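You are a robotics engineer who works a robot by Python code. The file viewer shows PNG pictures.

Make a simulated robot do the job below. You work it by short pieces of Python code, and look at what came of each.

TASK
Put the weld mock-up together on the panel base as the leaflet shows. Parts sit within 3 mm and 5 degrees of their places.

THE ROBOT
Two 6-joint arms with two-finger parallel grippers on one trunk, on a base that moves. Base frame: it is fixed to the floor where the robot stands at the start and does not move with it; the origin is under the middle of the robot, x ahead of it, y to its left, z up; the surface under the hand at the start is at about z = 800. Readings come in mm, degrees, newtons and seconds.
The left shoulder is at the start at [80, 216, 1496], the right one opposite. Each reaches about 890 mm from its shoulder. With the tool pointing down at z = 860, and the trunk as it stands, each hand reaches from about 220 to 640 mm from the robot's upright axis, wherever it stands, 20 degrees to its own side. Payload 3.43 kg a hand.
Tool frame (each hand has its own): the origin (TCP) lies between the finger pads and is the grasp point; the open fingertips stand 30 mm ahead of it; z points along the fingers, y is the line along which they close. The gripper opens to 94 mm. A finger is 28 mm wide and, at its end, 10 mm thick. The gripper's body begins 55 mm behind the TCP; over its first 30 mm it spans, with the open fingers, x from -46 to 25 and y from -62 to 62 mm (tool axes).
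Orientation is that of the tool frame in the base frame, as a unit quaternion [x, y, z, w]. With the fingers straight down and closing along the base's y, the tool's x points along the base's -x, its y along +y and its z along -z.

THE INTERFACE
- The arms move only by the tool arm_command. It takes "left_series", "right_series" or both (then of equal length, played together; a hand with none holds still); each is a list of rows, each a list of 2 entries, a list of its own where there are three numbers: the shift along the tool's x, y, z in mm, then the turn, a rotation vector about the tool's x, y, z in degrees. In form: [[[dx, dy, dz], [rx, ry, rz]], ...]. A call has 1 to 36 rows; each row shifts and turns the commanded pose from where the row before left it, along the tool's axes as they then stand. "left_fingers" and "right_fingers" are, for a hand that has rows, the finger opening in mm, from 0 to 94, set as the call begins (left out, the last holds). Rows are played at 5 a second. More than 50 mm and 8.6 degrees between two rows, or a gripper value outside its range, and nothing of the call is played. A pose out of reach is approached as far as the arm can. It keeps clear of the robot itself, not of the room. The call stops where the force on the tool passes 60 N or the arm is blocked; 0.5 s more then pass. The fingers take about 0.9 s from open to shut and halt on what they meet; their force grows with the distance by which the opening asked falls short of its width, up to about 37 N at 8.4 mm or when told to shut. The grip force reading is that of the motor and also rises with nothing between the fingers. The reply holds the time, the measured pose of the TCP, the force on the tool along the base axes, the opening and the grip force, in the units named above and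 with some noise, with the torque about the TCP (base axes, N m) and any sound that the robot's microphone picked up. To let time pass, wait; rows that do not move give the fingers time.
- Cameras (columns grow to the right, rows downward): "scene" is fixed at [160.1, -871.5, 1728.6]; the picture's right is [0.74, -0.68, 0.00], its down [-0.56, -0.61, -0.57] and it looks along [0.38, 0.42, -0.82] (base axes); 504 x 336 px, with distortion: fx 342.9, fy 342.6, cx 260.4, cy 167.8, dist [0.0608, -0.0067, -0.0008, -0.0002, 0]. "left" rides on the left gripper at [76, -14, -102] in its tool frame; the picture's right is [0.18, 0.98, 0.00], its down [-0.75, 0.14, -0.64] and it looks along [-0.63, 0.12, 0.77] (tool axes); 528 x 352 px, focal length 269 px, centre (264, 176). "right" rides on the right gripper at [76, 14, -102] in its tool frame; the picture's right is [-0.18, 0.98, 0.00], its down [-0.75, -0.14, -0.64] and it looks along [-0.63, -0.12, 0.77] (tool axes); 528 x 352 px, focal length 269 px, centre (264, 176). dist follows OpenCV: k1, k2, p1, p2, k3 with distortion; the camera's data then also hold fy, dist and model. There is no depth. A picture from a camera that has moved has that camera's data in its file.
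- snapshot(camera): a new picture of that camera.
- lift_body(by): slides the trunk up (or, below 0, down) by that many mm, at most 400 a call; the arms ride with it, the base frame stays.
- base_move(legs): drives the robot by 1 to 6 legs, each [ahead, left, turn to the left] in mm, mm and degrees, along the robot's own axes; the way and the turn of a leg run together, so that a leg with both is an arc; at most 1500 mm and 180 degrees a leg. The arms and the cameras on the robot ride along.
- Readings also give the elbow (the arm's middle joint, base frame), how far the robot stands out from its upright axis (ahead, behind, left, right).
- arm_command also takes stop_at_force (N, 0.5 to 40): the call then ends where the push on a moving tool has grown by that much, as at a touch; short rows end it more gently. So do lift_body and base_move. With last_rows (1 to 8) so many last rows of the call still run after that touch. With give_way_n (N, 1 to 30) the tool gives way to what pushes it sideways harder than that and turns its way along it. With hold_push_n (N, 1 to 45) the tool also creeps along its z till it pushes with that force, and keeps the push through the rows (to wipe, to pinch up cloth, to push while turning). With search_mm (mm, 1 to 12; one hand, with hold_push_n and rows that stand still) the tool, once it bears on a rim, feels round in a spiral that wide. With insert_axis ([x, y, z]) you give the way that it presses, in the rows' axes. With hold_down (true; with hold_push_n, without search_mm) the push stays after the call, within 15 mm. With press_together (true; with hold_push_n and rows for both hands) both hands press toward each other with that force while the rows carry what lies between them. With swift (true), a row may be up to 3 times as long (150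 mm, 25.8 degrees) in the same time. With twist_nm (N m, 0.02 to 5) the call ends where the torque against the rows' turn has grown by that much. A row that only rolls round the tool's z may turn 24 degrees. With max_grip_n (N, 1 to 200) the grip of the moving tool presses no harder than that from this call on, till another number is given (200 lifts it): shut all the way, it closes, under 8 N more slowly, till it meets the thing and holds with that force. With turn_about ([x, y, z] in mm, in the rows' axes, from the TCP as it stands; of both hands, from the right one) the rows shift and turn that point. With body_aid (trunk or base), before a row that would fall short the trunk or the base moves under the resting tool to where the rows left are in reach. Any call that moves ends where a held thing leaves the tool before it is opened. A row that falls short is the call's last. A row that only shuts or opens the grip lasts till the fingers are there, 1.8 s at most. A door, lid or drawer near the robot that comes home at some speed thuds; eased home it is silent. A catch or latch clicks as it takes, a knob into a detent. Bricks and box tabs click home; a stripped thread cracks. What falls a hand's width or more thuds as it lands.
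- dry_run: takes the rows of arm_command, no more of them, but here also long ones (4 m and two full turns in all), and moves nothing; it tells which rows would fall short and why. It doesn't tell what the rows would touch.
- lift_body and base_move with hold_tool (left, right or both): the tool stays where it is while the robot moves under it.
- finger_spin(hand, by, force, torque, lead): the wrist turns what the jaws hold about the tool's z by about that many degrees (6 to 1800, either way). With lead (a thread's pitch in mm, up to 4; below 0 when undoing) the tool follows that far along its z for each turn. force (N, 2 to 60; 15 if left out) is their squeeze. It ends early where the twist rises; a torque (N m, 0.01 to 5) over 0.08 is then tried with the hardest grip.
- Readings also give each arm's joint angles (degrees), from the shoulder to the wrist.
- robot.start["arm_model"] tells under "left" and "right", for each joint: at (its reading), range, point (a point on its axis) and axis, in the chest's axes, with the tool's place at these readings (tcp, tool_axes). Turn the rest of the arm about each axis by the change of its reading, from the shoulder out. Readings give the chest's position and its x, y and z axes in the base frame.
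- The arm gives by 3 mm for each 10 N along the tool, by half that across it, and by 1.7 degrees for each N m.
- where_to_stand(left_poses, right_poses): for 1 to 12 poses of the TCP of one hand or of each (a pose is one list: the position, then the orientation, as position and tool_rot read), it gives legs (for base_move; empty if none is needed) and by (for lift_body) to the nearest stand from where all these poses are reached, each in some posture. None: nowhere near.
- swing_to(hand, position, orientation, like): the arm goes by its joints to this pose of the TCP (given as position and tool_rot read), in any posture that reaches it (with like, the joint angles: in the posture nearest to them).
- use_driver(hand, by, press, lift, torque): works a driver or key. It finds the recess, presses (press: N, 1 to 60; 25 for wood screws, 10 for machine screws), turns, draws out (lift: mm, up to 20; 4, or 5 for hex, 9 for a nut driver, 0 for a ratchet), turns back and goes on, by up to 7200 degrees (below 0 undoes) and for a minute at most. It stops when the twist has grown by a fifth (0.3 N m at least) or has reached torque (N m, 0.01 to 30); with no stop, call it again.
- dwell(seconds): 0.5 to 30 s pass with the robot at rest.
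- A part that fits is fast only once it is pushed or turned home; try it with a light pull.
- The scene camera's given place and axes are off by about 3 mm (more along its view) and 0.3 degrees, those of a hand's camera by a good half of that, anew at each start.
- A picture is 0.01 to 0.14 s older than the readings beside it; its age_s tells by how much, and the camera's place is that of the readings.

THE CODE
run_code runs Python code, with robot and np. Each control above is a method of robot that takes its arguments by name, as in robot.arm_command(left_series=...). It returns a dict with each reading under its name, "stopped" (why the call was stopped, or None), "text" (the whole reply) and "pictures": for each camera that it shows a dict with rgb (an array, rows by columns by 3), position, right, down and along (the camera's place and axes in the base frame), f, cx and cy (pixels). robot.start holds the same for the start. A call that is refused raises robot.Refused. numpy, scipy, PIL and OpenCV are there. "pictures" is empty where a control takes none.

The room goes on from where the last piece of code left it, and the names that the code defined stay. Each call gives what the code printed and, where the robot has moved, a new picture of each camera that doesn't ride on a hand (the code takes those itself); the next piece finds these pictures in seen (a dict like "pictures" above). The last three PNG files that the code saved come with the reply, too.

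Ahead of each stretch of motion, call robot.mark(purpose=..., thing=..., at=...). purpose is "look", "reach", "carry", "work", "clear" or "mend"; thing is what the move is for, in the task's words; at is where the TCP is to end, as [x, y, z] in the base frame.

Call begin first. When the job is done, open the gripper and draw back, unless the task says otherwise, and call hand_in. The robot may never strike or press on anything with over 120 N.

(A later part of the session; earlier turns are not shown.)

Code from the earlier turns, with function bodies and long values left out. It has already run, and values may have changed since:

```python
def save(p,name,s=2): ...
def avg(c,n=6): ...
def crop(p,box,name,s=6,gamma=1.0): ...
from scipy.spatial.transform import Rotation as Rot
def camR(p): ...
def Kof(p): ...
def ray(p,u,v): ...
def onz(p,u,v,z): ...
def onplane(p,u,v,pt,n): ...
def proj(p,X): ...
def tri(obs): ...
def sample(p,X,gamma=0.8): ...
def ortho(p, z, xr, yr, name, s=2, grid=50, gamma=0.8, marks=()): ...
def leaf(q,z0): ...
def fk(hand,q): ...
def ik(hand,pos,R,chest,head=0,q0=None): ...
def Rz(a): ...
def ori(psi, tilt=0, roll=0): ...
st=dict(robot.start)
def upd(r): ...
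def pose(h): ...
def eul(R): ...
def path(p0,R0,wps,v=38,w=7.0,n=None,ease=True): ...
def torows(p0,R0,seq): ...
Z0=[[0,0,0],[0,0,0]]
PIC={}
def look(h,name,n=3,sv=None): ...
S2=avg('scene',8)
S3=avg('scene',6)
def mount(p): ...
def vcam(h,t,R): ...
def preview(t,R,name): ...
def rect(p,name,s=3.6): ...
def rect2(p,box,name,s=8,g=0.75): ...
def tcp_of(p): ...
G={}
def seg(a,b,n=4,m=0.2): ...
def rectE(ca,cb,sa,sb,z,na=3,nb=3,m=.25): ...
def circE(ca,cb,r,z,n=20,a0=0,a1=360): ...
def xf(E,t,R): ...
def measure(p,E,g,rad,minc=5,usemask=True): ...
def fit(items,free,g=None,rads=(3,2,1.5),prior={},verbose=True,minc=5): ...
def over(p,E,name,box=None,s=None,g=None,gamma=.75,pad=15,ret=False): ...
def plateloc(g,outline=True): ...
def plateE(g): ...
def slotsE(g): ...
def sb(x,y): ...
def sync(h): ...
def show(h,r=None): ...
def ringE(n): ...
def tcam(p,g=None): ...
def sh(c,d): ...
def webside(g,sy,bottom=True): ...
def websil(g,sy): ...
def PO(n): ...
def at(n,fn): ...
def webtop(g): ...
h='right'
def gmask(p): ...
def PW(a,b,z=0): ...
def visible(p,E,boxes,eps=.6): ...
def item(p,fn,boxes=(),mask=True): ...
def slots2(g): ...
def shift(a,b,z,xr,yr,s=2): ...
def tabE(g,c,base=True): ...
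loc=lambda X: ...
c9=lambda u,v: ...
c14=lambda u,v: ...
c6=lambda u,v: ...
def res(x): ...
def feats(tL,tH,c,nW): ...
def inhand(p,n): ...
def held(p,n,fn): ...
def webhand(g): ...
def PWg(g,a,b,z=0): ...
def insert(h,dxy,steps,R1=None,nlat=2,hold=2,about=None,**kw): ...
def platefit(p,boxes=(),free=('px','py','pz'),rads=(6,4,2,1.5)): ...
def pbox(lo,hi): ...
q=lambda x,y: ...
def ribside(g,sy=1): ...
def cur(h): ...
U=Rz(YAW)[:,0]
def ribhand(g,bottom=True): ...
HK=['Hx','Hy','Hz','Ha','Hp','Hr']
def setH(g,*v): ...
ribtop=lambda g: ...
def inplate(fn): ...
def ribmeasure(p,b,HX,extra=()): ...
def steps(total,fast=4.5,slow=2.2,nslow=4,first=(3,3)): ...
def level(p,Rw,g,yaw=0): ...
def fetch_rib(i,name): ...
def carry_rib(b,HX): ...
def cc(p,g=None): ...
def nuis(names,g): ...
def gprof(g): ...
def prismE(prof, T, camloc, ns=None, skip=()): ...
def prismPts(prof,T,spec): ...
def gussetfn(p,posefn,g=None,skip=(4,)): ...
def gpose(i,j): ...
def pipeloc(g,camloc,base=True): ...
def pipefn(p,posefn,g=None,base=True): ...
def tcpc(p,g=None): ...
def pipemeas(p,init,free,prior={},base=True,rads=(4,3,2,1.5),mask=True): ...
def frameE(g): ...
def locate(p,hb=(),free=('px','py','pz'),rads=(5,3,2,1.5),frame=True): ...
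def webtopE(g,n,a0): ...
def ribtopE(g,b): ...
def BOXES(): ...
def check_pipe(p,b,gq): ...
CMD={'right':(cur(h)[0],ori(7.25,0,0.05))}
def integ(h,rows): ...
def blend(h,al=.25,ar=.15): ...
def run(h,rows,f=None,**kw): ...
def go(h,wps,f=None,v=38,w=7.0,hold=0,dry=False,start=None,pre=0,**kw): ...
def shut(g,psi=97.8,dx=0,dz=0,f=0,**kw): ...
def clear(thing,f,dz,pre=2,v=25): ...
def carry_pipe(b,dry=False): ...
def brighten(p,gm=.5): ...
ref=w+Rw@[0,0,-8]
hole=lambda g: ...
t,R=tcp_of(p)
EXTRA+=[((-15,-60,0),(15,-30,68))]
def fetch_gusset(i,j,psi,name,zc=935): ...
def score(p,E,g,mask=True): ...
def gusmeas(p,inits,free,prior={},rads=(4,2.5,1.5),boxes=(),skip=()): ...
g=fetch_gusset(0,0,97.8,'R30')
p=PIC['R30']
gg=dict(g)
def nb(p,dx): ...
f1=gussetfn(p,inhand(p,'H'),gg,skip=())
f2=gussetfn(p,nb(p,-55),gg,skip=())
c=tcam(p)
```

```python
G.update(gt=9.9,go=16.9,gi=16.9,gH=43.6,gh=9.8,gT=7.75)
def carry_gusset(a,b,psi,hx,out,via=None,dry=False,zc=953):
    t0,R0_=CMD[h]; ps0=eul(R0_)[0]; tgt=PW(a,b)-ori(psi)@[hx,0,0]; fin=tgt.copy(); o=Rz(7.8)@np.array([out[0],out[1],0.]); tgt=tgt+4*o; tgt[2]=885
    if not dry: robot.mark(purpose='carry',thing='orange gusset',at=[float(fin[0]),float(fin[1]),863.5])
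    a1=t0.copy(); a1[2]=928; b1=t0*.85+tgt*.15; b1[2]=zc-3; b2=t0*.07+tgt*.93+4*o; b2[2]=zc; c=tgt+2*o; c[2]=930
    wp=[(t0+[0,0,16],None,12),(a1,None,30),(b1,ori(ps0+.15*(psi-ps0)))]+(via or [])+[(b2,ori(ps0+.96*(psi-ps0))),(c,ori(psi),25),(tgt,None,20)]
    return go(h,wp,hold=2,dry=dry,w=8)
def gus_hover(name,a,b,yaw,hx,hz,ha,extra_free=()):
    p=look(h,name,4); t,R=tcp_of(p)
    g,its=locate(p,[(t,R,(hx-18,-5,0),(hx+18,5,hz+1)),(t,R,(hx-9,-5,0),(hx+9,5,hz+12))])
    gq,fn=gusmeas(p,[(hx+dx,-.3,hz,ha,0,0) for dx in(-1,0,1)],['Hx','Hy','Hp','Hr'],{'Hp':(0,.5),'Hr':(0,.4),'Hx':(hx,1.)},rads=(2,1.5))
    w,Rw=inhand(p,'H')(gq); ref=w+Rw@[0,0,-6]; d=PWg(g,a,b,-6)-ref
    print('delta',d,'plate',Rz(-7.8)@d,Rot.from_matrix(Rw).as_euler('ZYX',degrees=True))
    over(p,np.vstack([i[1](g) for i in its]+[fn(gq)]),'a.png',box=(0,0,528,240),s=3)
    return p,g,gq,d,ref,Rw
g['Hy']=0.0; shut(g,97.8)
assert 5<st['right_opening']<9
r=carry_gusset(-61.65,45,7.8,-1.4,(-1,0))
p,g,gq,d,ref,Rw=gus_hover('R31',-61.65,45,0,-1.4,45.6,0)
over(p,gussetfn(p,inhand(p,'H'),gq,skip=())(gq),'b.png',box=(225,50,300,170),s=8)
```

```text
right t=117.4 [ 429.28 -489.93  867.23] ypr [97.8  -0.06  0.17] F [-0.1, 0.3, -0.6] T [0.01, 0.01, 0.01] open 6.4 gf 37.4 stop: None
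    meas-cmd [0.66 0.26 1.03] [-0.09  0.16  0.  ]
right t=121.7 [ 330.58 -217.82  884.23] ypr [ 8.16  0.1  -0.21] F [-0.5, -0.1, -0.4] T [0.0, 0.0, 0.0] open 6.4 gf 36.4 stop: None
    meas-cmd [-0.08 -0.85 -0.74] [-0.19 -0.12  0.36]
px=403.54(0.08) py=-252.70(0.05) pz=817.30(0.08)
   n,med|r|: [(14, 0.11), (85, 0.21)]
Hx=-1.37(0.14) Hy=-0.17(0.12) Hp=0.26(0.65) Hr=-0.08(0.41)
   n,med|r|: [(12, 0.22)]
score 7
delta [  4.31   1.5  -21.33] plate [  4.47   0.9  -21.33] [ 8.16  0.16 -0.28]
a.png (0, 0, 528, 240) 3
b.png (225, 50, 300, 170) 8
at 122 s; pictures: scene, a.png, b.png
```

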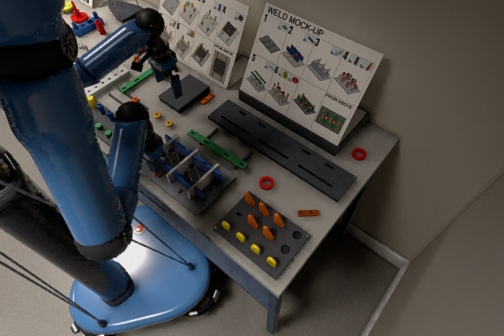

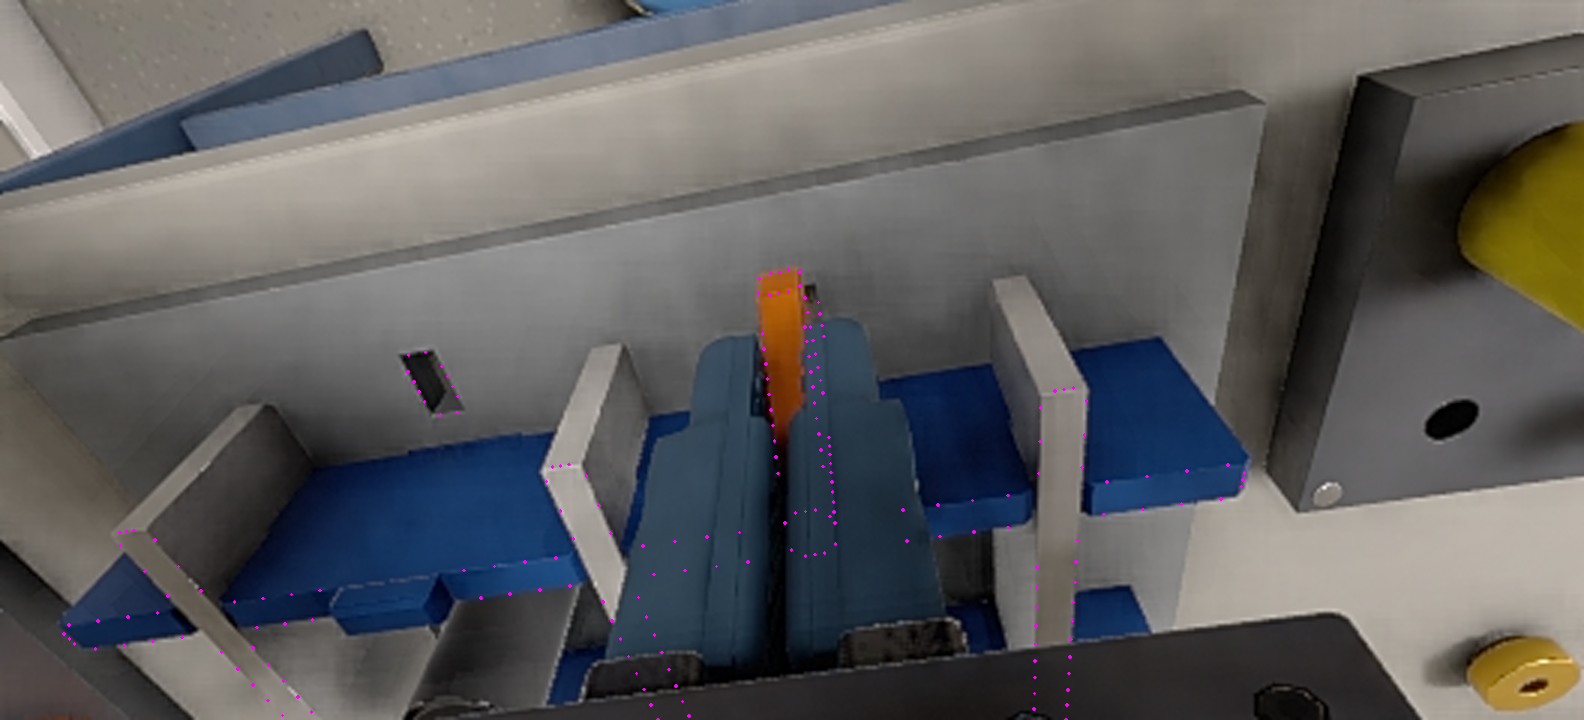

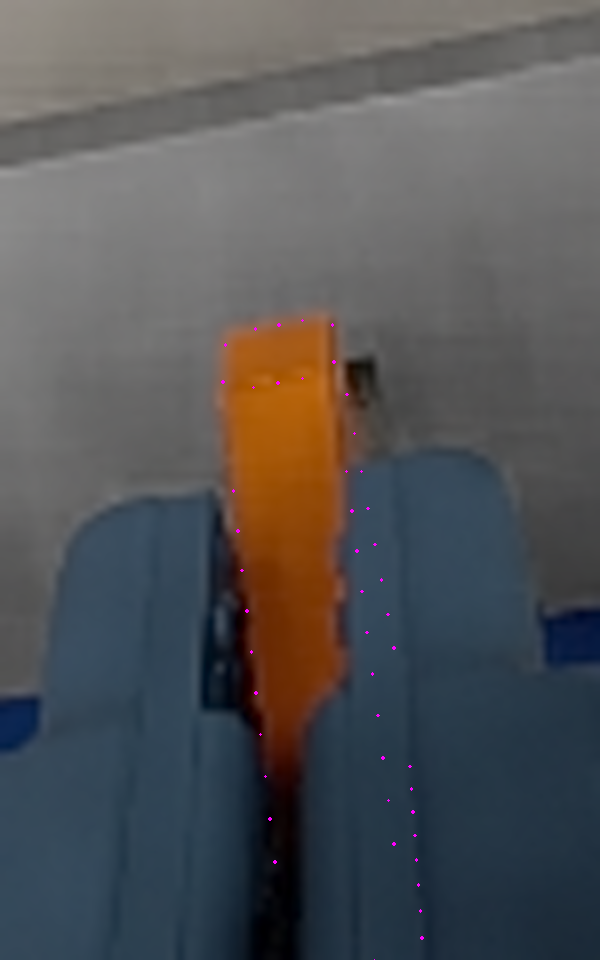

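```python
def gus_insert(p,g,gq,d,ref,psi,out,a,b,name):
    o=Rz(7.8)@np.array([out[0],out[1],0.])
    r=insert(h,d+0.15*o,steps(-d[2]+1.5,fast=2.6,first=(1.5,2)),ori(psi),about=ref,stop_at_force=8)
    p=look(h,name,3); t,R=tcp_of(p); hx,hz=gq['Hx'],gq['Hz']
    g,its=locate(p,[(t,R,(hx-18,-5,0),(hx+18,5,hz+1))])
    g2,fn=gusmeas(p,[[gq[k] for k in HK]],['Hx','Hy'],{'Hx':(hx,1.)},rads=(2,1.5))
    w,Rw=inhand(p,'H')(g2); print('in plate',Rz(-7.8)@(w-PWg(g,a,b,0)))
    over(p,np.vstack([i[1](g) for i in its]+[fn(g2)]),'a.png',box=(0,0,528,240),s=3)
gus_insert(p,g,gq,d,ref,7.8,(-1,0),-61.65,45,'R32')
```

```text
right t=124.5 [ 334.68 -216.22  865.08] ypr [ 7.61 -0.12  0.07] F [-0.6, -1.9, 6.3] T [-0.07, -0.01, 0.01] open 6.4 gf 36.9 stop: None
    read [335.8, -217.4, 864.2] meanF [-1.02, -0.85, 6.42] 
    meas-cmd [ 0.15 -0.15  0.77] [-0.11  0.02  0.12]
px=403.49(0.08) py=-252.55(0.04) pz=818.48(0.06)
   n,med|r|: [(12, 0.1), (74, 0.21)]
Hx=-1.20(0.17) Hy=-0.15(0.16)
   n,med|r|: [(11, 0.39)]
score 8
in plate [-0.48  0.24  1.  ]
a.png (0, 0, 528, 240) 3
at 125 s; pictures: scene, a.png
```

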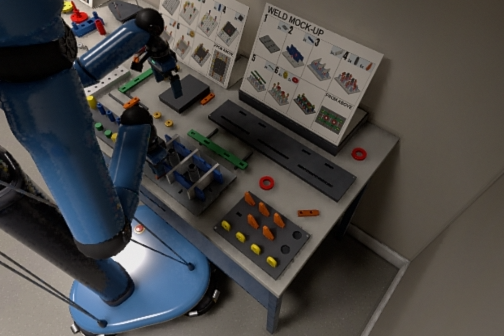

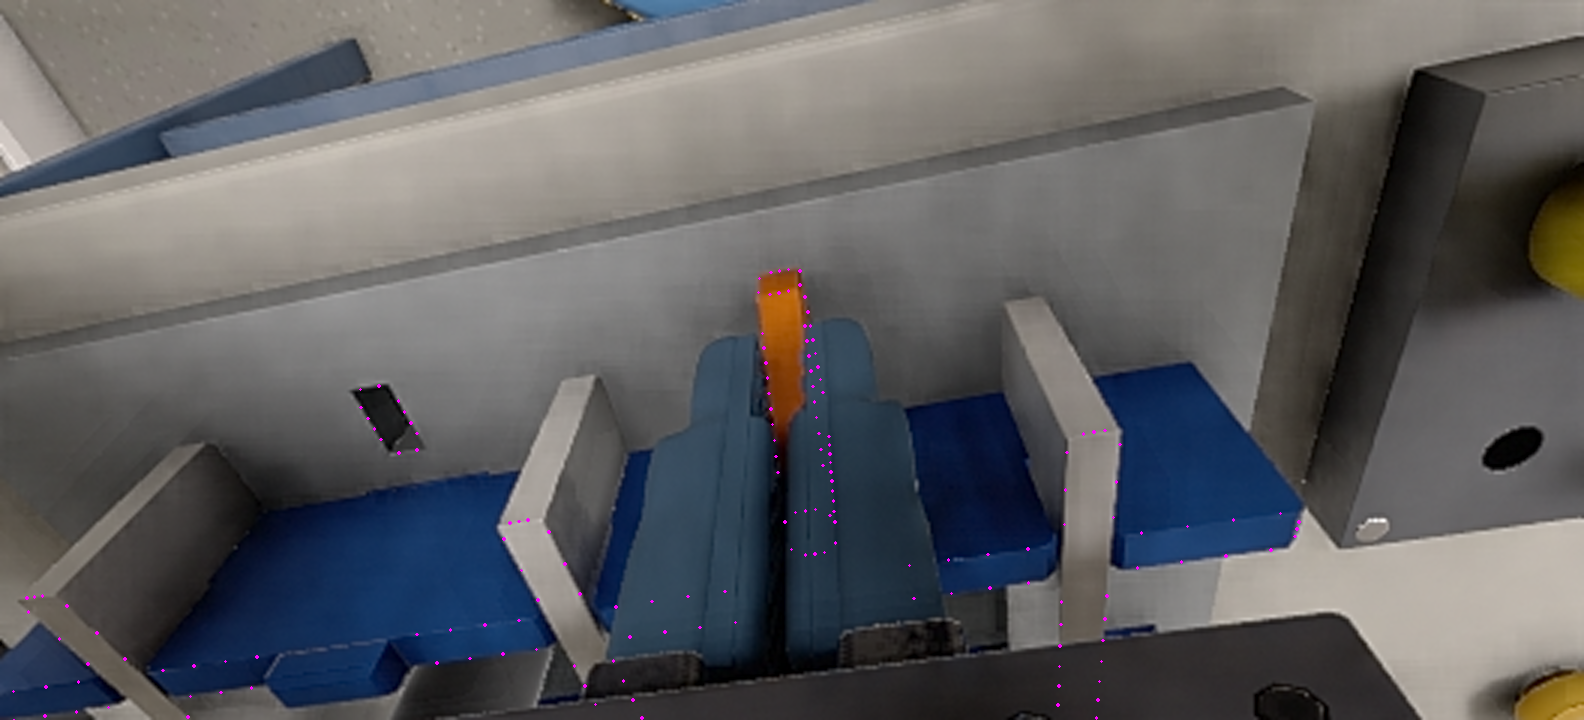

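```python
def clear(thing,f,dz,pre=2,v=25,side=(0,0,0)):
    t0,_=CMD[h]; e=t0+[0,0,dz]+np.array(side); robot.mark(purpose='clear',thing=thing,at=[float(x) for x in e])
    return go(h,[(e,None,v)],f=f,pre=pre)
EXTRA+=[((-78,41,0),(-44,49,44))]
clear('first gusset',24,58,side=-2*U)
g=fetch_gusset(0,1,97.8,'R33')
```

```text
right t=127.0 [ 332.88 -217.65  919.3 ] ypr [ 7.57 -0.16  0.2 ] F [0.0, -0.6, 0.7] T [-0.02, 0.02, -0.01] open 23.7 gf 0.1 stop: None
    meas-cmd [-0.34 -0.34 -0.78] [0.03 0.07 0.06]
right t=130.4 [ 435.49 -544.83  866.66] ypr [97.89 -0.15 -0.01] F [-0.4, 0.2, -0.4] T [0.01, -0.01, 0.0] open 25.6 gf 0.1 stop: None
    meas-cmd [-0.62  0.07 -0.42] [-0.15 -0.03  0.09]
Hx=-0.67(0.28) Hy=-0.57(0.06) Hz=45.12(0.38)
   n,med|r|: [(58, 0.2)]
score 45
a.png (221, 59, 307, 214) 6
at 130 s; pictures: scene, a.png
```

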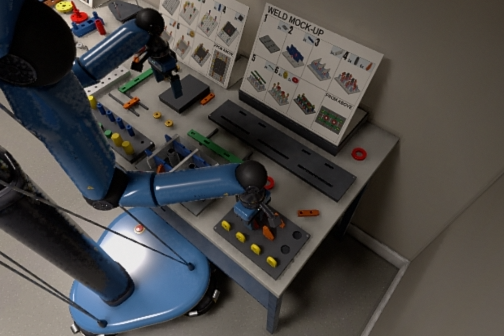

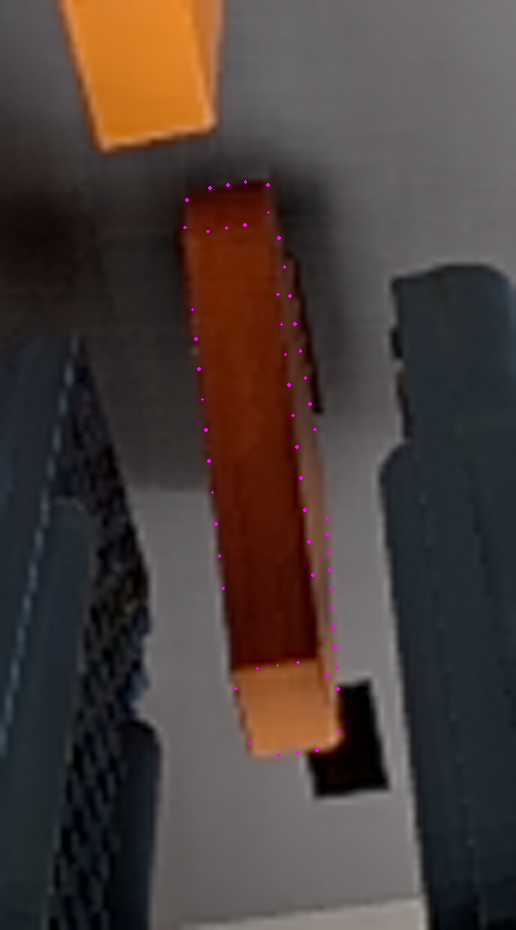

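```python
hx,hz=g['Hx']-.55,g['Hz']+1.2
shut(g,97.8); assert 5<st['right_opening']<9
r=carry_gusset(-61.65,-45,7.8,hx,(-1,0),zc=945)
p,g,gq,d,ref,Rw=gus_hover('R34',-61.65,-45,0,hx,hz,0)
```

```text
right t=132.2 [ 436.21 -546.12  867.82] ypr [97.95 -0.27 -0.1 ] F [0.1, -0.2, 1.0] T [0.0, -0.01, 0.0] open 6.8 gf 37.5 stop: None
    meas-cmd [ 0.64 -1.59  1.17] [-0.25 -0.14  0.16]
right t=134.2 [ 406.52 -472.9   942.52] ypr [69.58 -0.03 -0.03] F [-0.1, -0.2, 0.0] T [0.0, -0.03, 0.02] open 6.8 gf 37.2 stop: None
    read [405.2, -470.7, 942.5] meanF None ["right hand out of reach, approached as far as the arm can: row 8 (row 8: the arm would meet the robot's body; short by 13.0 mm and 5.0 degrees)"]
    meas-cmd [  62.5  -165.14   57.51] [-0.05  0.01 61.78]
px=404.13(0.08) py=-249.99(1.05) pz=814.45(1.02)
   n,med|r|: [(6, 0.41), (36, 0.19)]
Hx=-1.38(0.17) Hy=-0.26(0.15) Hp=-0.13(0.50) Hr=0.04(0.40)
   n,med|r|: [(12, 0.28)]
score 9
delta [-58.1  168.78 -81.74] plate [-34.66 175.11 -81.74] [69.58 -0.1   0.01]
a.png (0, 0, 528, 240) 3
at 134 s; pictures: scene, a.png
```

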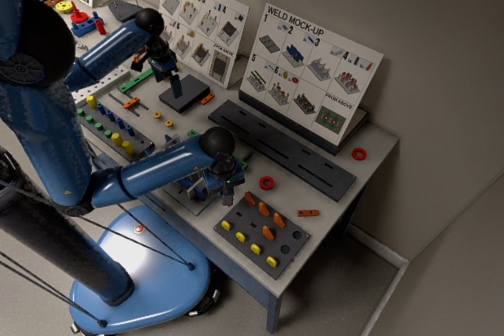

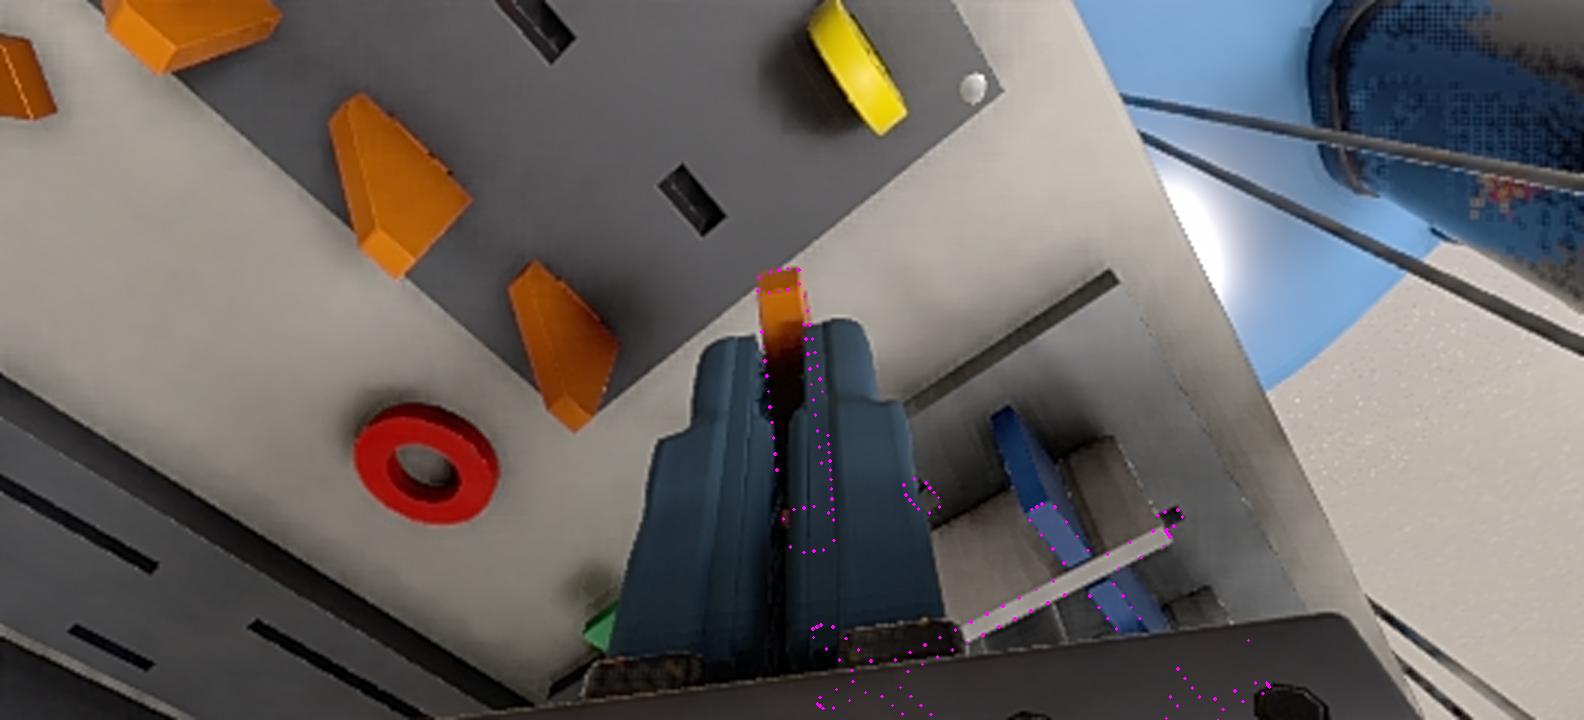

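```python
print(st['right_joint angles'],st['right_elbow'],st['stopped'])
CMD[h]=cur(h)
def go(h,wps,f=None,v=38,w=7.0,hold=0,dry=False,start=None,pre=0,**kw):
    p0,R0=start or CMD[h]
    rows=[Z0]*pre+(torows(p0,R0,path(p0,R0,wps,v,w)) if wps else [])+[Z0]*hold
    txt=robot.dry_run(**{h+'_series':rows[:36]})['text']
    if dry: print(len(rows),txt); return 'every row' in txt
    assert 'every row is in reach' in txt,txt
    return run(h,rows,f,**kw)
tgt=PW(-61.65,-45)-ori(7.8)@[hx,0,0]; fin=tgt.copy(); tgt=tgt-4*U; tgt[2]=885; print(tgt)
for via in [(415,-400,945),(400,-360,945),(385,-330,945)]:
    wp=[(via,ori(45)),((tgt[0]+6,tgt[1],945),ori(12)),(tgt+[-2,0,40],ori(7.8),25),(tgt,None,20)]
    go(h,wp,w=8,dry=True)
```

```text
[27.5, -19.3, 0.0, 128.1, -0.1, -108.8, -97.2] [126.5, -327.2, 1079.8] None
[ 343.36 -306.66  885.  ]
12 every row is in reach
12 every row is in reach
13 every row is in reach
at 134 s; pictures: scene
```

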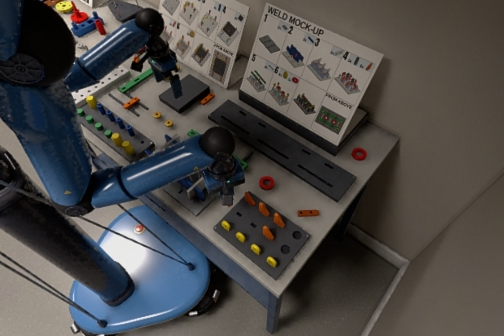

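```python
robot.mark(purpose='carry',thing='orange gusset',at=[float(fin[0]),float(fin[1]),863.5])
wp=[((398,-385,945),ori(42)),((tgt[0]+4,tgt[1]-3,945),ori(12)),(tgt+[-2,0,40],ori(7.8),25),(tgt,None,20)]
r=go(h,wp,w=8,hold=2)
p,g,gq,d,ref,Rw=gus_hover('R34',-61.65,-45,0,hx,hz,0)
```

```text
right t=137.1 [ 342.62 -306.68  884.75] ypr [7.76 0.   0.03] F [-0.5, 1.3, 0.5] T [0.02, 0.01, 0.03] open 6.8 gf 37.1 stop: None
    meas-cmd [-0.7  -0.18  0.12] [ 0.03 -0.   -0.04]
px=403.94(0.09) py=-253.39(0.07) pz=817.33(0.09)
   n,med|r|: [(4, 0.73), (89, 0.13)]
Hx=-1.44(0.12) Hy=-0.10(0.13) Hp=-0.07(0.45) Hr=0.01(0.39)
   n,med|r|: [(12, 0.16)]
score 11
delta [  4.9    0.22 -21.09] plate [  4.88  -0.44 -21.09] [ 7.76 -0.08  0.04]
a.png (0, 0, 528, 240) 3
at 137 s; pictures: scene, a.png
```

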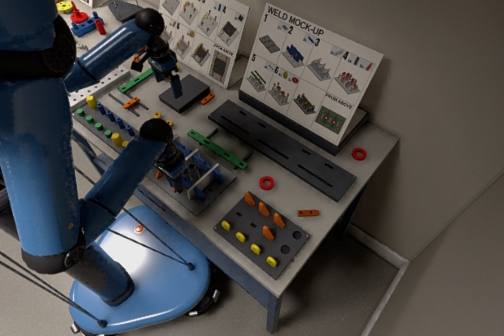

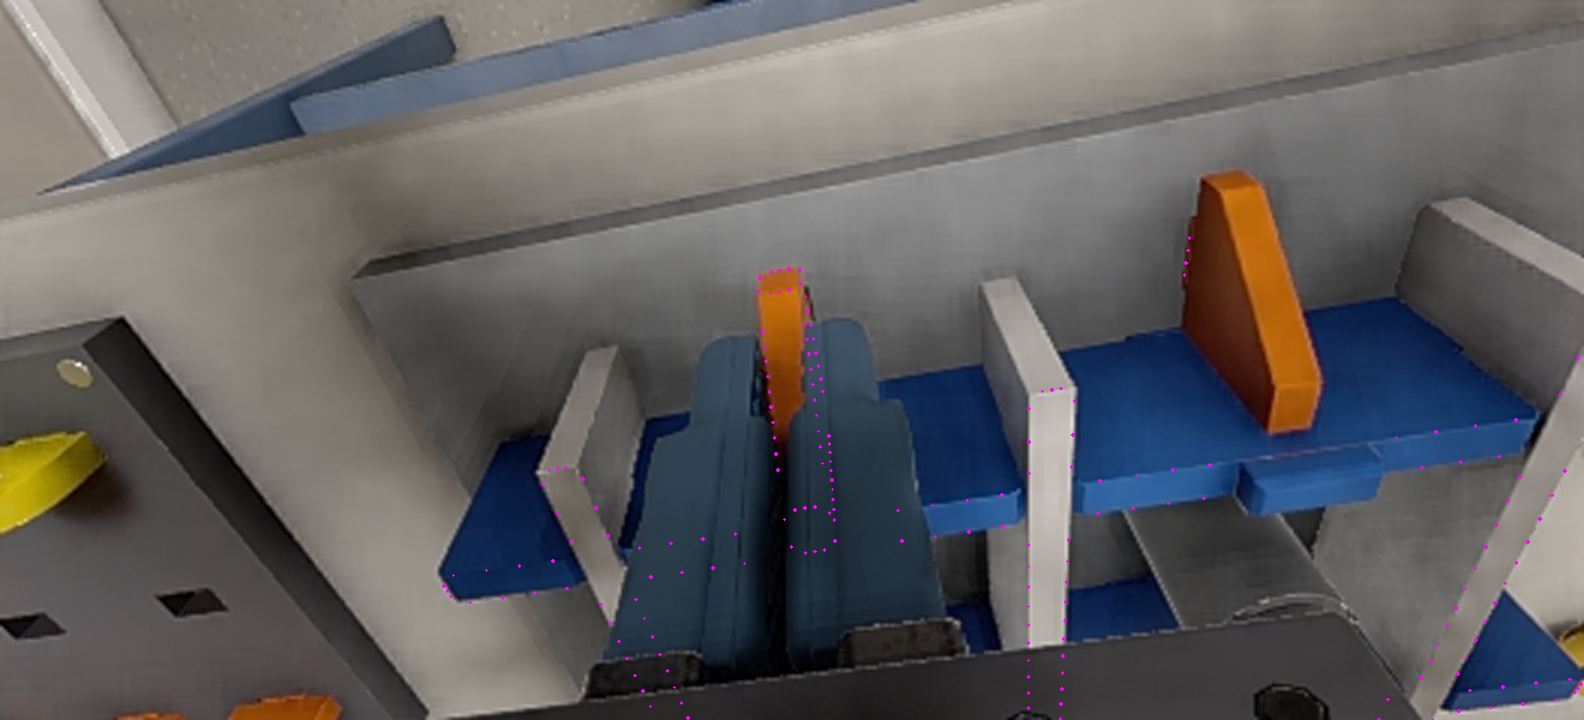

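```python
gus_insert(p,g,gq,d,ref,7.8,(-1,0),-61.65,-45,'R35')
```

```text
right t=139.9 [ 347.96 -308.27  863.49] ypr [ 7.77  0.01 -0.09] F [-0.5, -1.6, 7.0] T [-0.03, 0.13, 0.01] open 6.8 gf 36.7 stop: None
    read [348.1, -306.1, 864.4] meanF [-0.83, -0.78, 6.7] 
    meas-cmd [ 0.18 -0.46 -0.6 ] [-0.07 -0.02 -0.07]
px=404.35(0.12) py=-254.68(0.08) pz=816.69(0.11)
   n,med|r|: [(4, 1.05), (62, 0.3)]
Hx=-1.17(0.14) Hy=-0.16(0.13)
   n,med|r|: [(10, 0.26)]
score 9
in plate [-0.31 -0.67  0.47]
a.png (0, 0, 528, 240) 3
at 140 s; pictures: scene, a.png
```

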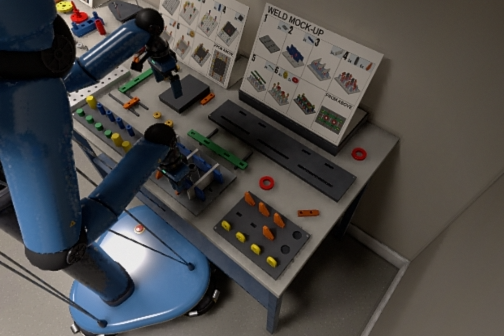

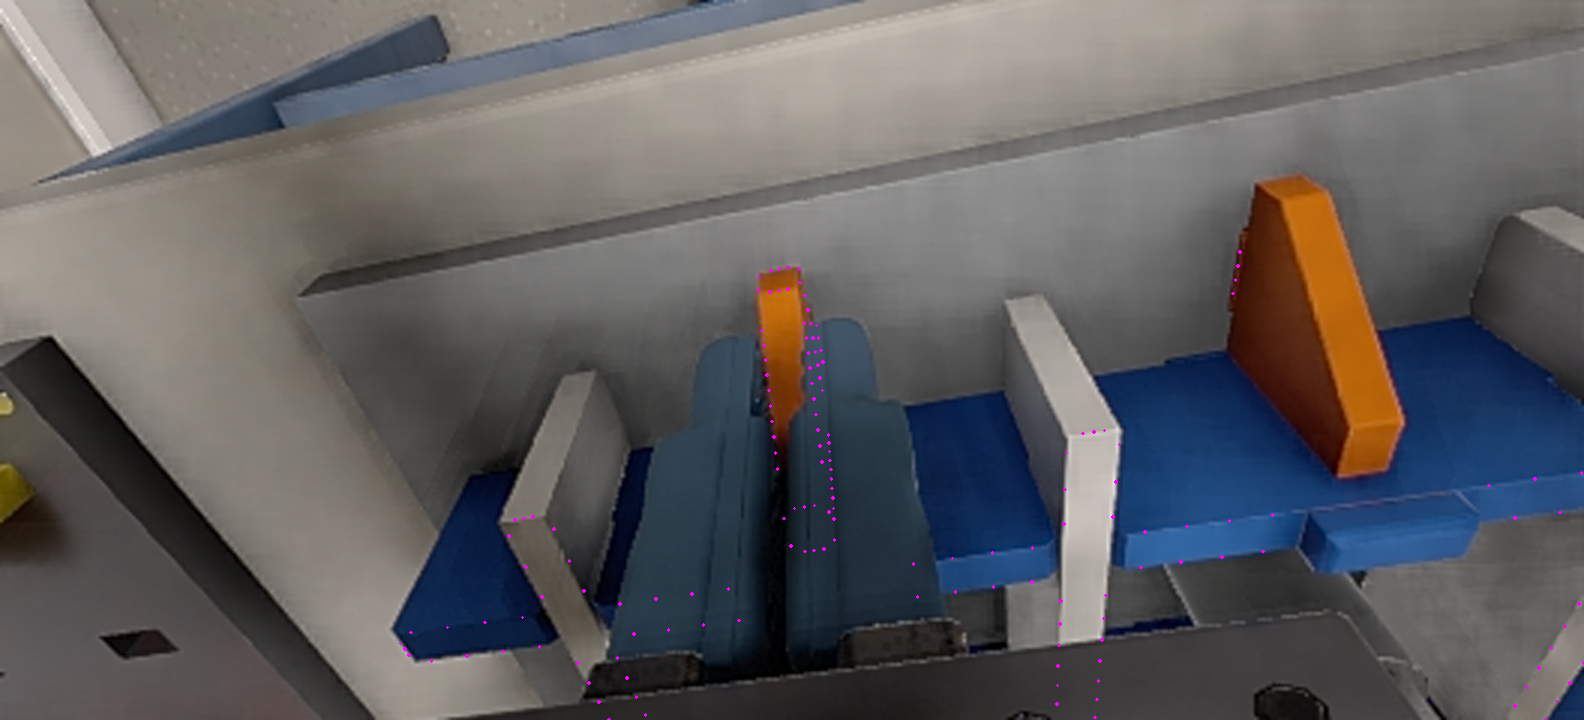

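```python
def outlineE(g): return xf(rectE(0,0,180.2,280.6,0,12,16,.05),PWg(g,0,0),Rz(g['pyaw']))
def locate(p,hb=(),free=('px','py','pz'),rads=(5,3,2,1.5),frame=True,outline=True):
    bx=BOXES()+list(hb); g=dict(G)
    its=[item(p,slotsE,bx)]+([item(p,inplate(frameE),bx)] if frame else [])
    fit(its,list(free),g=g,rads=rads,verbose=not outline)
    if outline:
        its.append(item(p,outlineE,bx)); fit(its,list(free),g=g,rads=(1.5,1.2))
    return g,its
def fetch_gusset(i,j,psi,name,zc=935,via=None):
    t0,R0_=CMD[h]; ps0=eul(R0_)[0]; g0=gpose(i,j)(G)[0].copy(); g0[2]=866.3; g0=g0+ori(psi)@[1.0,0,0]
    robot.mark(purpose='reach',thing='orange gusset',at=[float(x) for x in g0])
    a=t0*.85+g0*.15; a[2]=max(zc,t0[2]); b=t0*.08+g0*.92; b[2]=920
    first=[(a,ori(ps0+.15*(psi-ps0)))] if via is None else [(v_[:3],ori(v_[3])) for v_ in via]
    go(h,first+[(b,ori(ps0+.93*(psi-ps0))),(g0+[0,0,32],ori(psi),25),(g0,None,20)],hold=2,w=8,f=26)
    p=look(h,name,4); ha=0 if psi>0 else 180
    g,fn=gusmeas(p,[(hx,hy,45.5,ha,0,0) for hx in(-3.5,-1,1.5) for hy in(-2,0,2)],['Hx','Hy','Hz'],{'Hz':(45.5,1.5)})
    over(p,fn(g),'a.png',pad=30); return g
EXTRA+=[((-78,-49,0),(-44,-41,44))]
clear('second gusset',24,60,side=-2*U)
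g=fetch_gusset(0,2,97.8,'R36',via=[(365,-325,936,17),(420,-420,936,45)])
```

```text
right t=142.3 [ 344.57 -304.82  923.74] ypr [7.89 0.09 0.11] F [0.3, -0.7, -0.3] T [0.01, -0.02, -0.06] open 23.6 gf 0.1 stop: None
    meas-cmd [-1.21  1.36  1.03] [ 0.16 -0.07  0.06]
right t=146.0 [ 443.52 -600.15  865.88] ypr [97.98 -0.03 -0.27] F [0.1, 0.0, -0.1] T [0.01, -0.06, 0.02] open 25.8 gf 0.0 stop: None
    meas-cmd [-0.18 -0.94 -0.16] [ 0.01 -0.27  0.18]
Hx=-0.89(0.26) Hy=-1.17(0.06) Hz=45.24(0.35)
   n,med|r|: [(56, 0.24)]
score 45
a.png (220, 59, 306, 215) 6
at 146 s; pictures: scene, a.png
```

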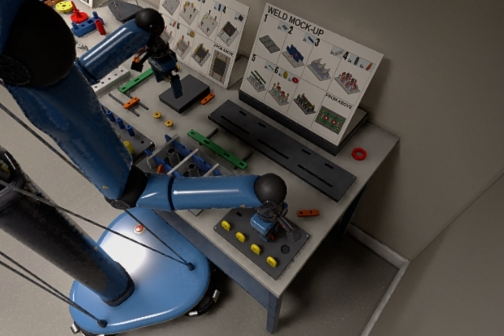

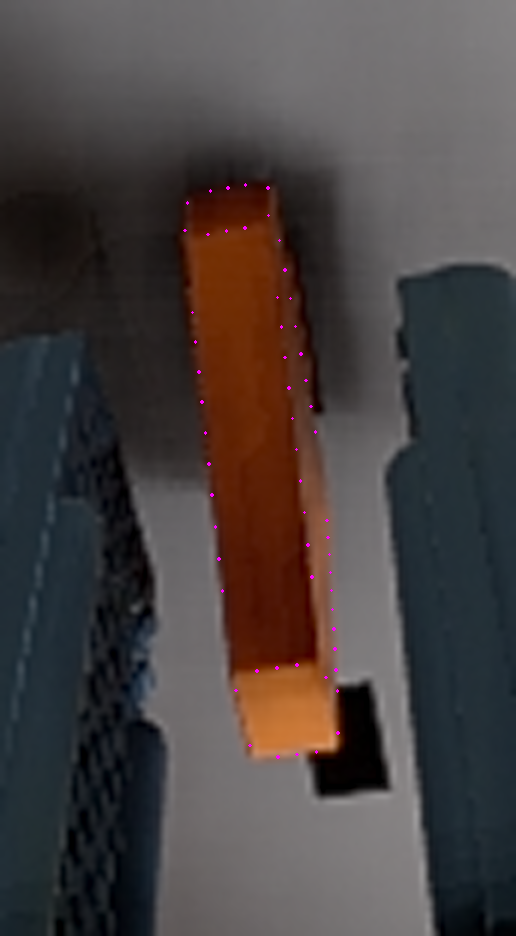

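```python
hx,hz=g['Hx']-.55,g['Hz']+1.2
shut(g,97.8); assert 5<st['right_opening']<9
r=carry_gusset(0,-111.7,97.8,hx,(0,-1),zc=940)
p,g,gq,d,ref,Rw=gus_hover('R37',0,-111.7,0,hx,hz,0)
```

```text
right t=147.0 [ 443.93 -600.49  865.62] ypr [97.98  0.01 -0.23] F [-0.5, -0.7, 0.1] T [0.0, 0.01, 0.01] open 7.0 gf 36.9 stop: None
    meas-cmd [-0.   -1.24 -0.16] [ 0.04 -0.22  0.18]
right t=150.3 [ 420.97 -368.18  886.06] ypr [97.92  0.17  0.06] F [-0.4, 0.8, 0.2] T [0.02, -0.01, -0.02] open 7.0 gf 37.3 stop: None
    meas-cmd [0.64 0.82 0.88] [0.16 0.08 0.12]
px=405.28(0.05) py=-252.32(0.08) pz=818.57(0.12)
   n,med|r|: [(0, None), (43, 0.36), (25, 0.25)]
Hx=-2.17(0.13) Hy=0.06(0.12) Hp=-0.07(0.45) Hr=0.02(0.40)
   n,med|r|: [(12, 0.15)]
score 9
delta [ -0.09   2.91 -21.06] plate [  0.3    2.89 -21.06] [97.92 -0.24  0.07]
a.png (0, 0, 528, 240) 3
at 150 s; pictures: scene, a.png
```

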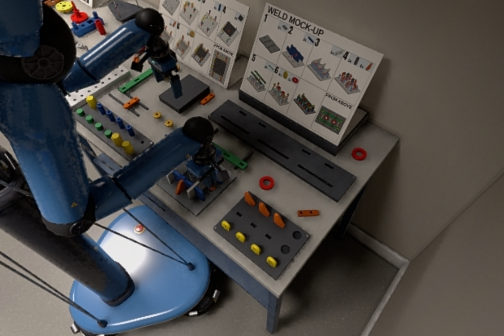

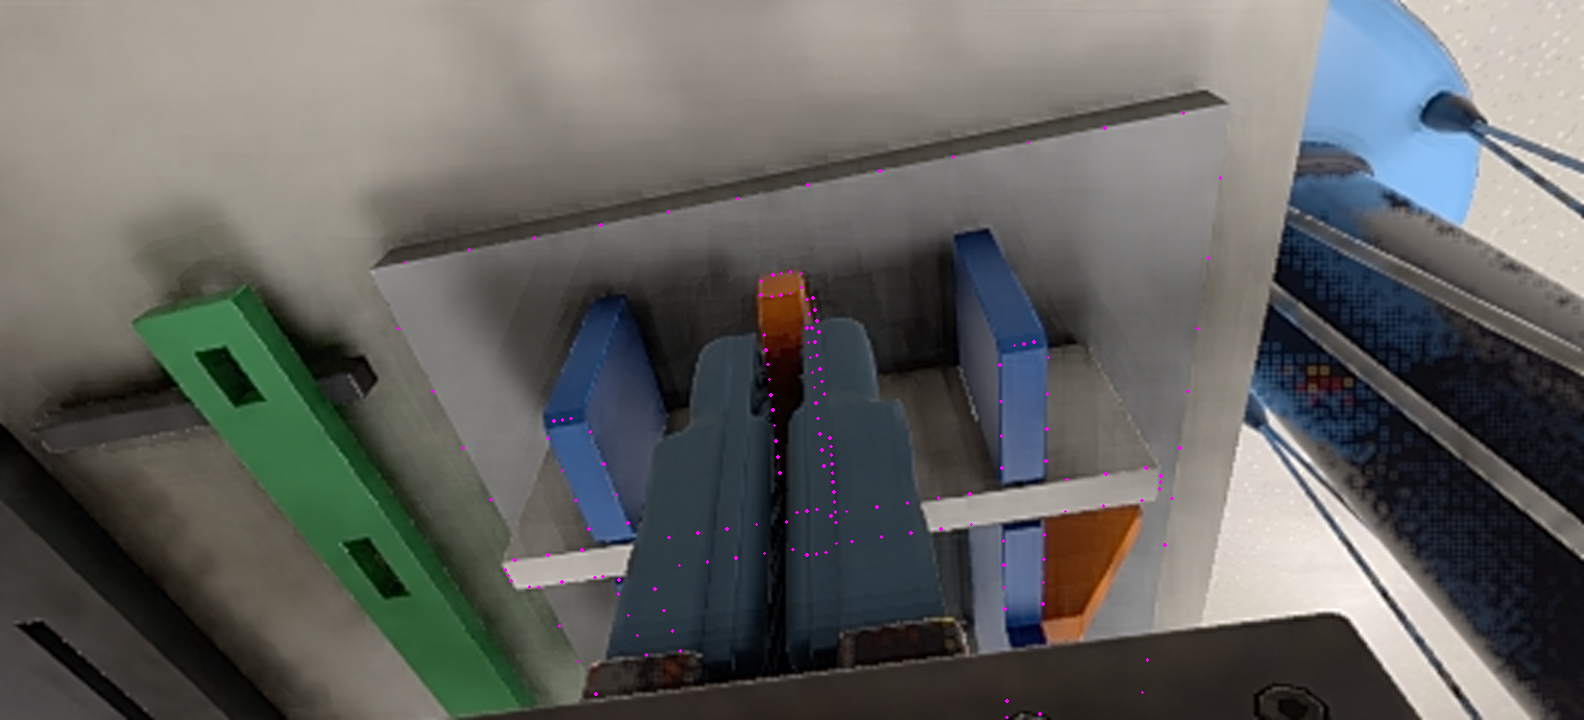

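```python
gus_insert(p,g,gq,d,ref,97.8,(0,-1),0,-111.7,'R38')
```

```text
right t=153.1 [ 419.96 -366.21  863.43] ypr [97.94 -0.05 -0.15] F [-2.3, 2.0, 3.5] T [0.1, 0.11, -0.01] open 7.0 gf 37.2 stop: None
    read [419.6, -364.7, 864.1] meanF [-2.18, 1.79, 3.32] 
    meas-cmd [0.68 0.25 0.05] [ 0.11 -0.09  0.24]
px=404.55(0.05) py=-253.17(0.08) pz=817.40(0.10)
   n,med|r|: [(0, None), (38, 0.42), (24, 0.23)]
Hx=-2.33(0.09) Hy=-0.37(0.13)
   n,med|r|: [(12, 0.15)]
score 8
in plate [ 0.42 -0.09 -0.41]
a.png (0, 0, 528, 240) 3
at 153 s; pictures: scene, a.png
```

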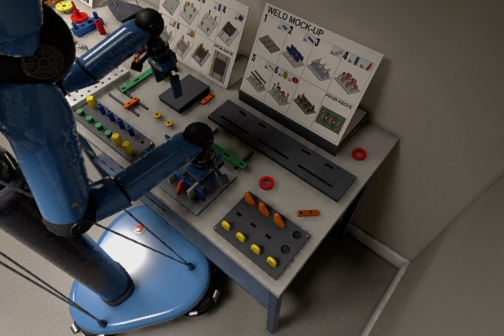

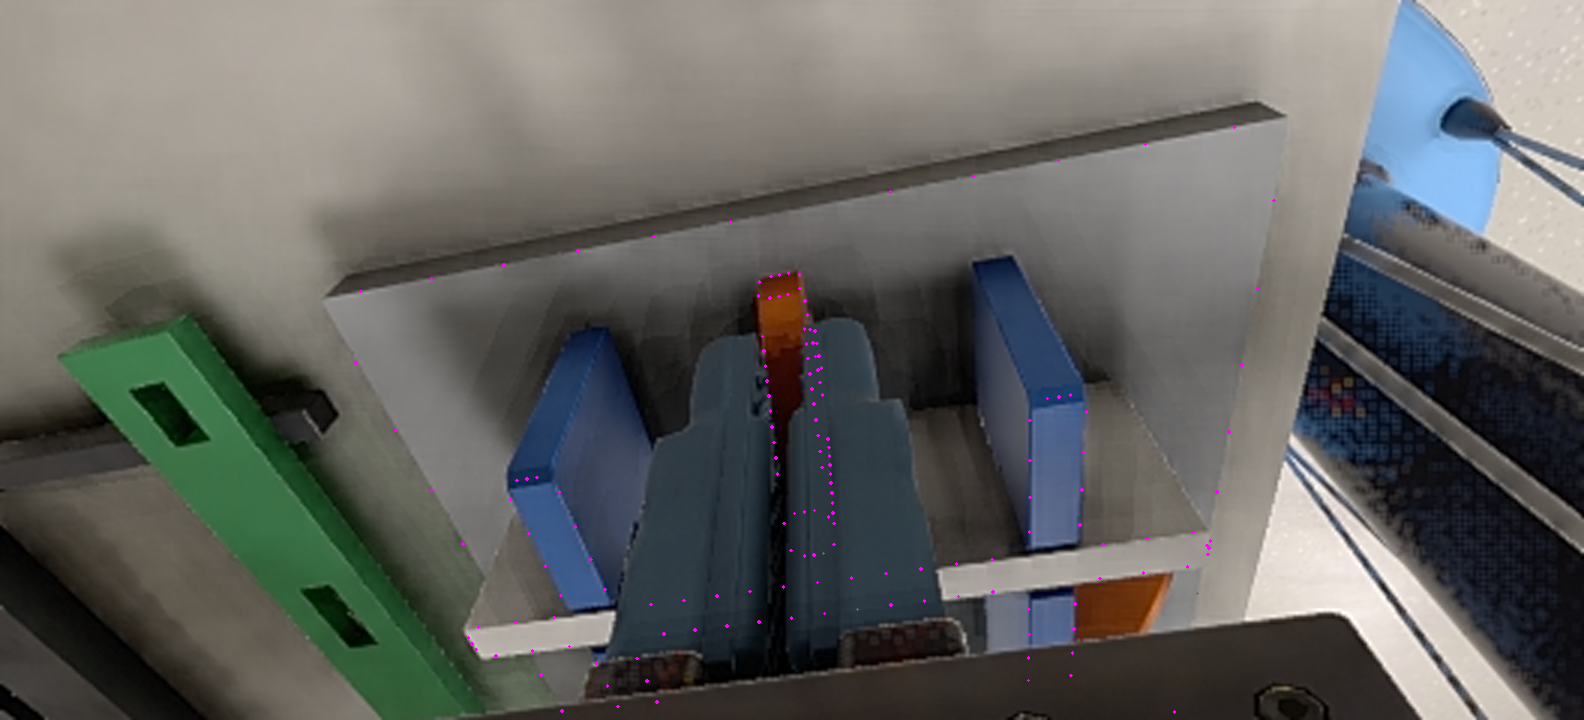

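```python
G.update(sL=250.,sW=26.,sT=8.,s1l=22.7,s2l=15.,s2c=107.,sw=8.7)
def striploc(g,outl=True):
    E=[rectE(s*45,0,g['s1l'],g['sw'],0,5,2) for s in(1,-1)]+[rectE(s*g['s2c'],0,g['s2l'],g['sw'],0,3,2) for s in(1,-1)]
    if outl: E.append(rectE(0,0,g['sL'],g['sW'],0,24,4,.06))
    return np.vstack(E)
print(tri([(cc(PIC['R8']),465/3,480/3),(cc(PIC['R3']),1417/3,386/3),(cc(PIC['R21']),1197/3,551/3)]))
print(tri([(cc(PIC['R37']),230/3,377/3),(cc(PIC['R3']),944/3,466/3),(cc(PIC['R15']),338/3,688/3)]))
l0=cc(PIC['L0']); l1=cc(PIC['L3']); Sc=cc(S2)
for z in(812,816,820): print(z,[onz(l0,u_/3,v_/3,z) for u_,v_ in((1545,33),(1444,226),(1336,425),(1280,529))],'\n    ',[onz(l1,u_/3,v_/3,z) for u_,v_ in((1417,506),(1343,614))],[onz(Sc,u_/6,v_/6,z) for u_,v_ in((742,528),(821,477))])
crop(S3,(105,50,175,105),'a.png',16,.7)
```

```text
(array([ 527.43, -204.51,  818.8 ]), [array([1.8, 2.3]), array([-1.7,  0.8]), array([-0.8, -0.2])])
(array([ 552.53, -356.69,  820.98]), [array([ 2.1, -0.9]), array([0.2, 1.1]), array([-0.1,  0.2])])
812 [array([452.82, 216.17, 812.  ]), array([514.72, 227.21, 812.  ]), array([602.33, 241.07, 812.  ]), array([662.48, 250.81, 812.  ])] 
     [array([602.83, 240.96, 812.  ]), array([662.69, 249.61, 812.  ])] [array([461.13, 227.55, 812.  ]), array([523.9 , 236.01, 812.  ])]
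816 [array([452.83, 212.9 , 816.  ]), array([513.93, 223.79, 816.  ]), array([600.39, 237.48, 816.  ]), array([659.76, 247.09, 816.  ])] 
     [array([600.45, 236.5 , 816.  ]), array([659.34, 245.01, 816.  ])] [array([459.82, 222.78, 816.  ]), array([522.32, 231.21, 816.  ])]
820 [array([452.84, 209.63, 820.  ]), array([513.13, 220.38, 820.  ]), array([598.46, 233.88, 820.  ]), array([657.04, 243.37, 820.  ])] 
     [array([598.07, 232.03, 820.  ]), array([655.99, 240.41, 820.  ])] [array([458.52, 218.01, 820.  ]), array([520.74, 226.41, 820.  ])]
at 153 s; pictures: a.png
```

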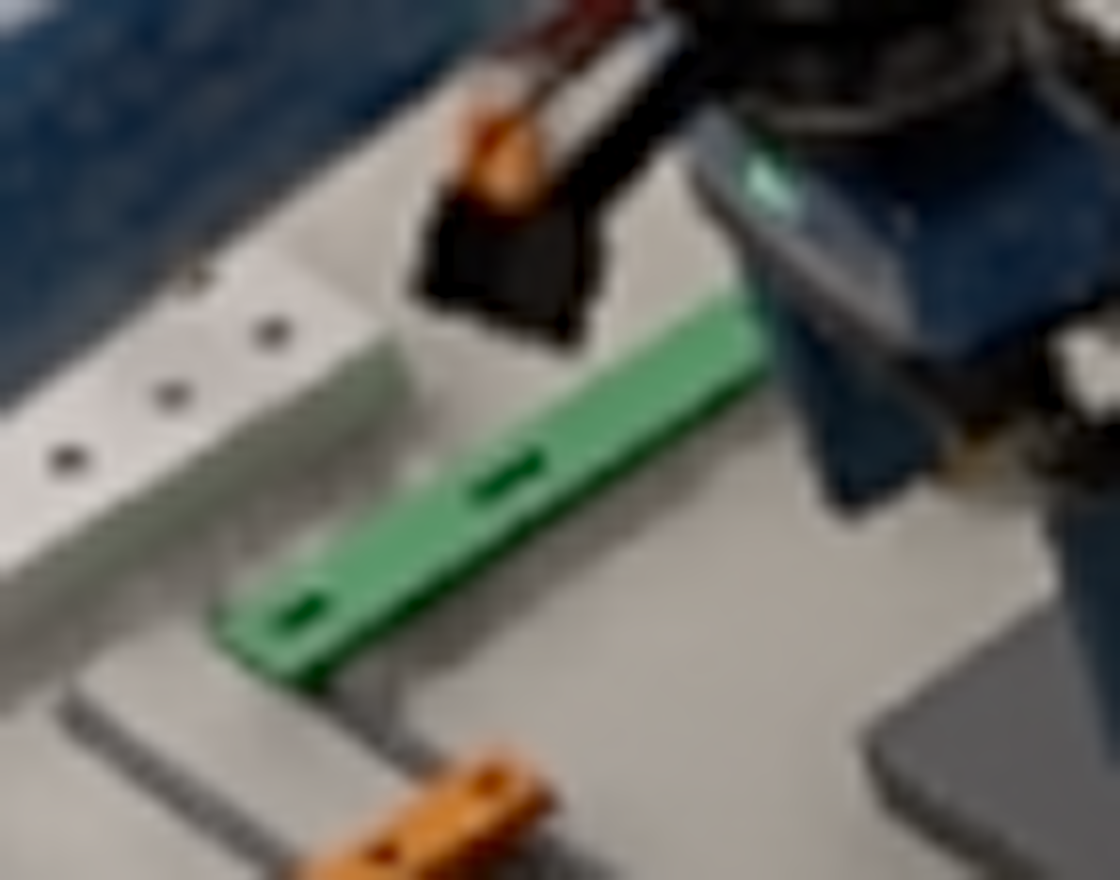

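```python
G.update(s1x=533.,s1y=-250.,s1z=820.,s1a=99.3,s1p=0.,s1r=0.)
A_=np.array([527.4,-204.5]);B_=np.array([552.5,-356.7]); e=(A_-B_)/np.linalg.norm(A_-B_); c=A_-45*e; G.update(s1x=c[0],s1y=c[1],s1a=np.degrees(np.arctan2(e[1],e[0]))); print(c,G['s1a'])
names=['R8','R9','R37','R38','R3','R1','R0','R21']; fr,pr=nuis(names,G)
bx=BOXES()
its=[item(PIC[k],at('s1',striploc),bx if k in('R37','R38','R21') else ()) for k in names]
fit(its,['s1x','s1y','s1z','s1a','sL','sW','s1l','s2l','s2c','sw']+fr,rads=(5,4,3,2,1.5),prior={k:(0.,.5) for k in fr})
over(PIC['R38'],its[3][1](G),'a.png'); over(PIC['R9'],its[1][1](G),'b.png')
G.update(s2x=557.5,s2y=232.,s2z=816.,s2a=10.3,s2p=1.9,s2r=0.)
its=[(PIC[k],at('s2',striploc)) for k in('L0','L1','L3')]
fit(its,['s2x','s2y','s2z','s2a','s2p'],rads=(6,4,3,2,1.5))
over(PIC['L0'],its[0][1](G),'c.png')
```

```text
[ 534.72 -248.9 ] 99.36462087756959
s1x=533.31(0.40) s1y=-250.07(0.42) s1z=821.51(0.41) s1a=99.99(0.03) sL=250.29(0.48) sW=25.82(0.06) s1l=22.80(0.09) s2l=14.74(0.14) s2c=108.16(0.20) sw=8.54(0.07) R8_x=-0.12(0.37) R8_y=2.34(0.41) R8_z=0.04(0.36) R9_x=-0.71(0.41) R9_y=1.49(0.42) R9_z=0.43(0.42) R37_x=-1.53(0.47) R37_y=-0.14(0.36) R37_z=-0.26(0.44) R38_x=-0.83(0.51) R38_y=0.68(0.42) R38_z=0.74(0.49) R3_x=0.43(0.41) R3_y=-0.14(0.34) R3_z=-0.37(0.40) R1_x=0.24(0.46) R1_y=-1.10(0.58) R1_z=-0.06(0.44) R0_x=0.10(0.39) R0_y=-0.17(0.44) R0_z=-0.34(0.50) R21_x=0.67(0.55) R21_y=0.04(0.37) R21_z=0.23(0.46)
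   n,med|r|: [(63, 0.1), (60, 0.1), (56, 0.11), (52, 0.1), (55, 0.1), (26, 0.09), (45, 0.1), (59, 0.17)]
a.png (5, 96, 219, 319) 4
b.png (0, 0, 220, 266) 3
s2x=558.89(0.16) s2y=231.93(0.39) s2z=814.46(0.42) s2a=11.14(0.14) s2p=2.43(0.17)
   n,med|r|: [(96, 0.11), (68, 0.2), (69, 0.2)]
c.png (399, 0, 528, 199) 5
at 153 s; pictures: a.png, b.png, c.png
```

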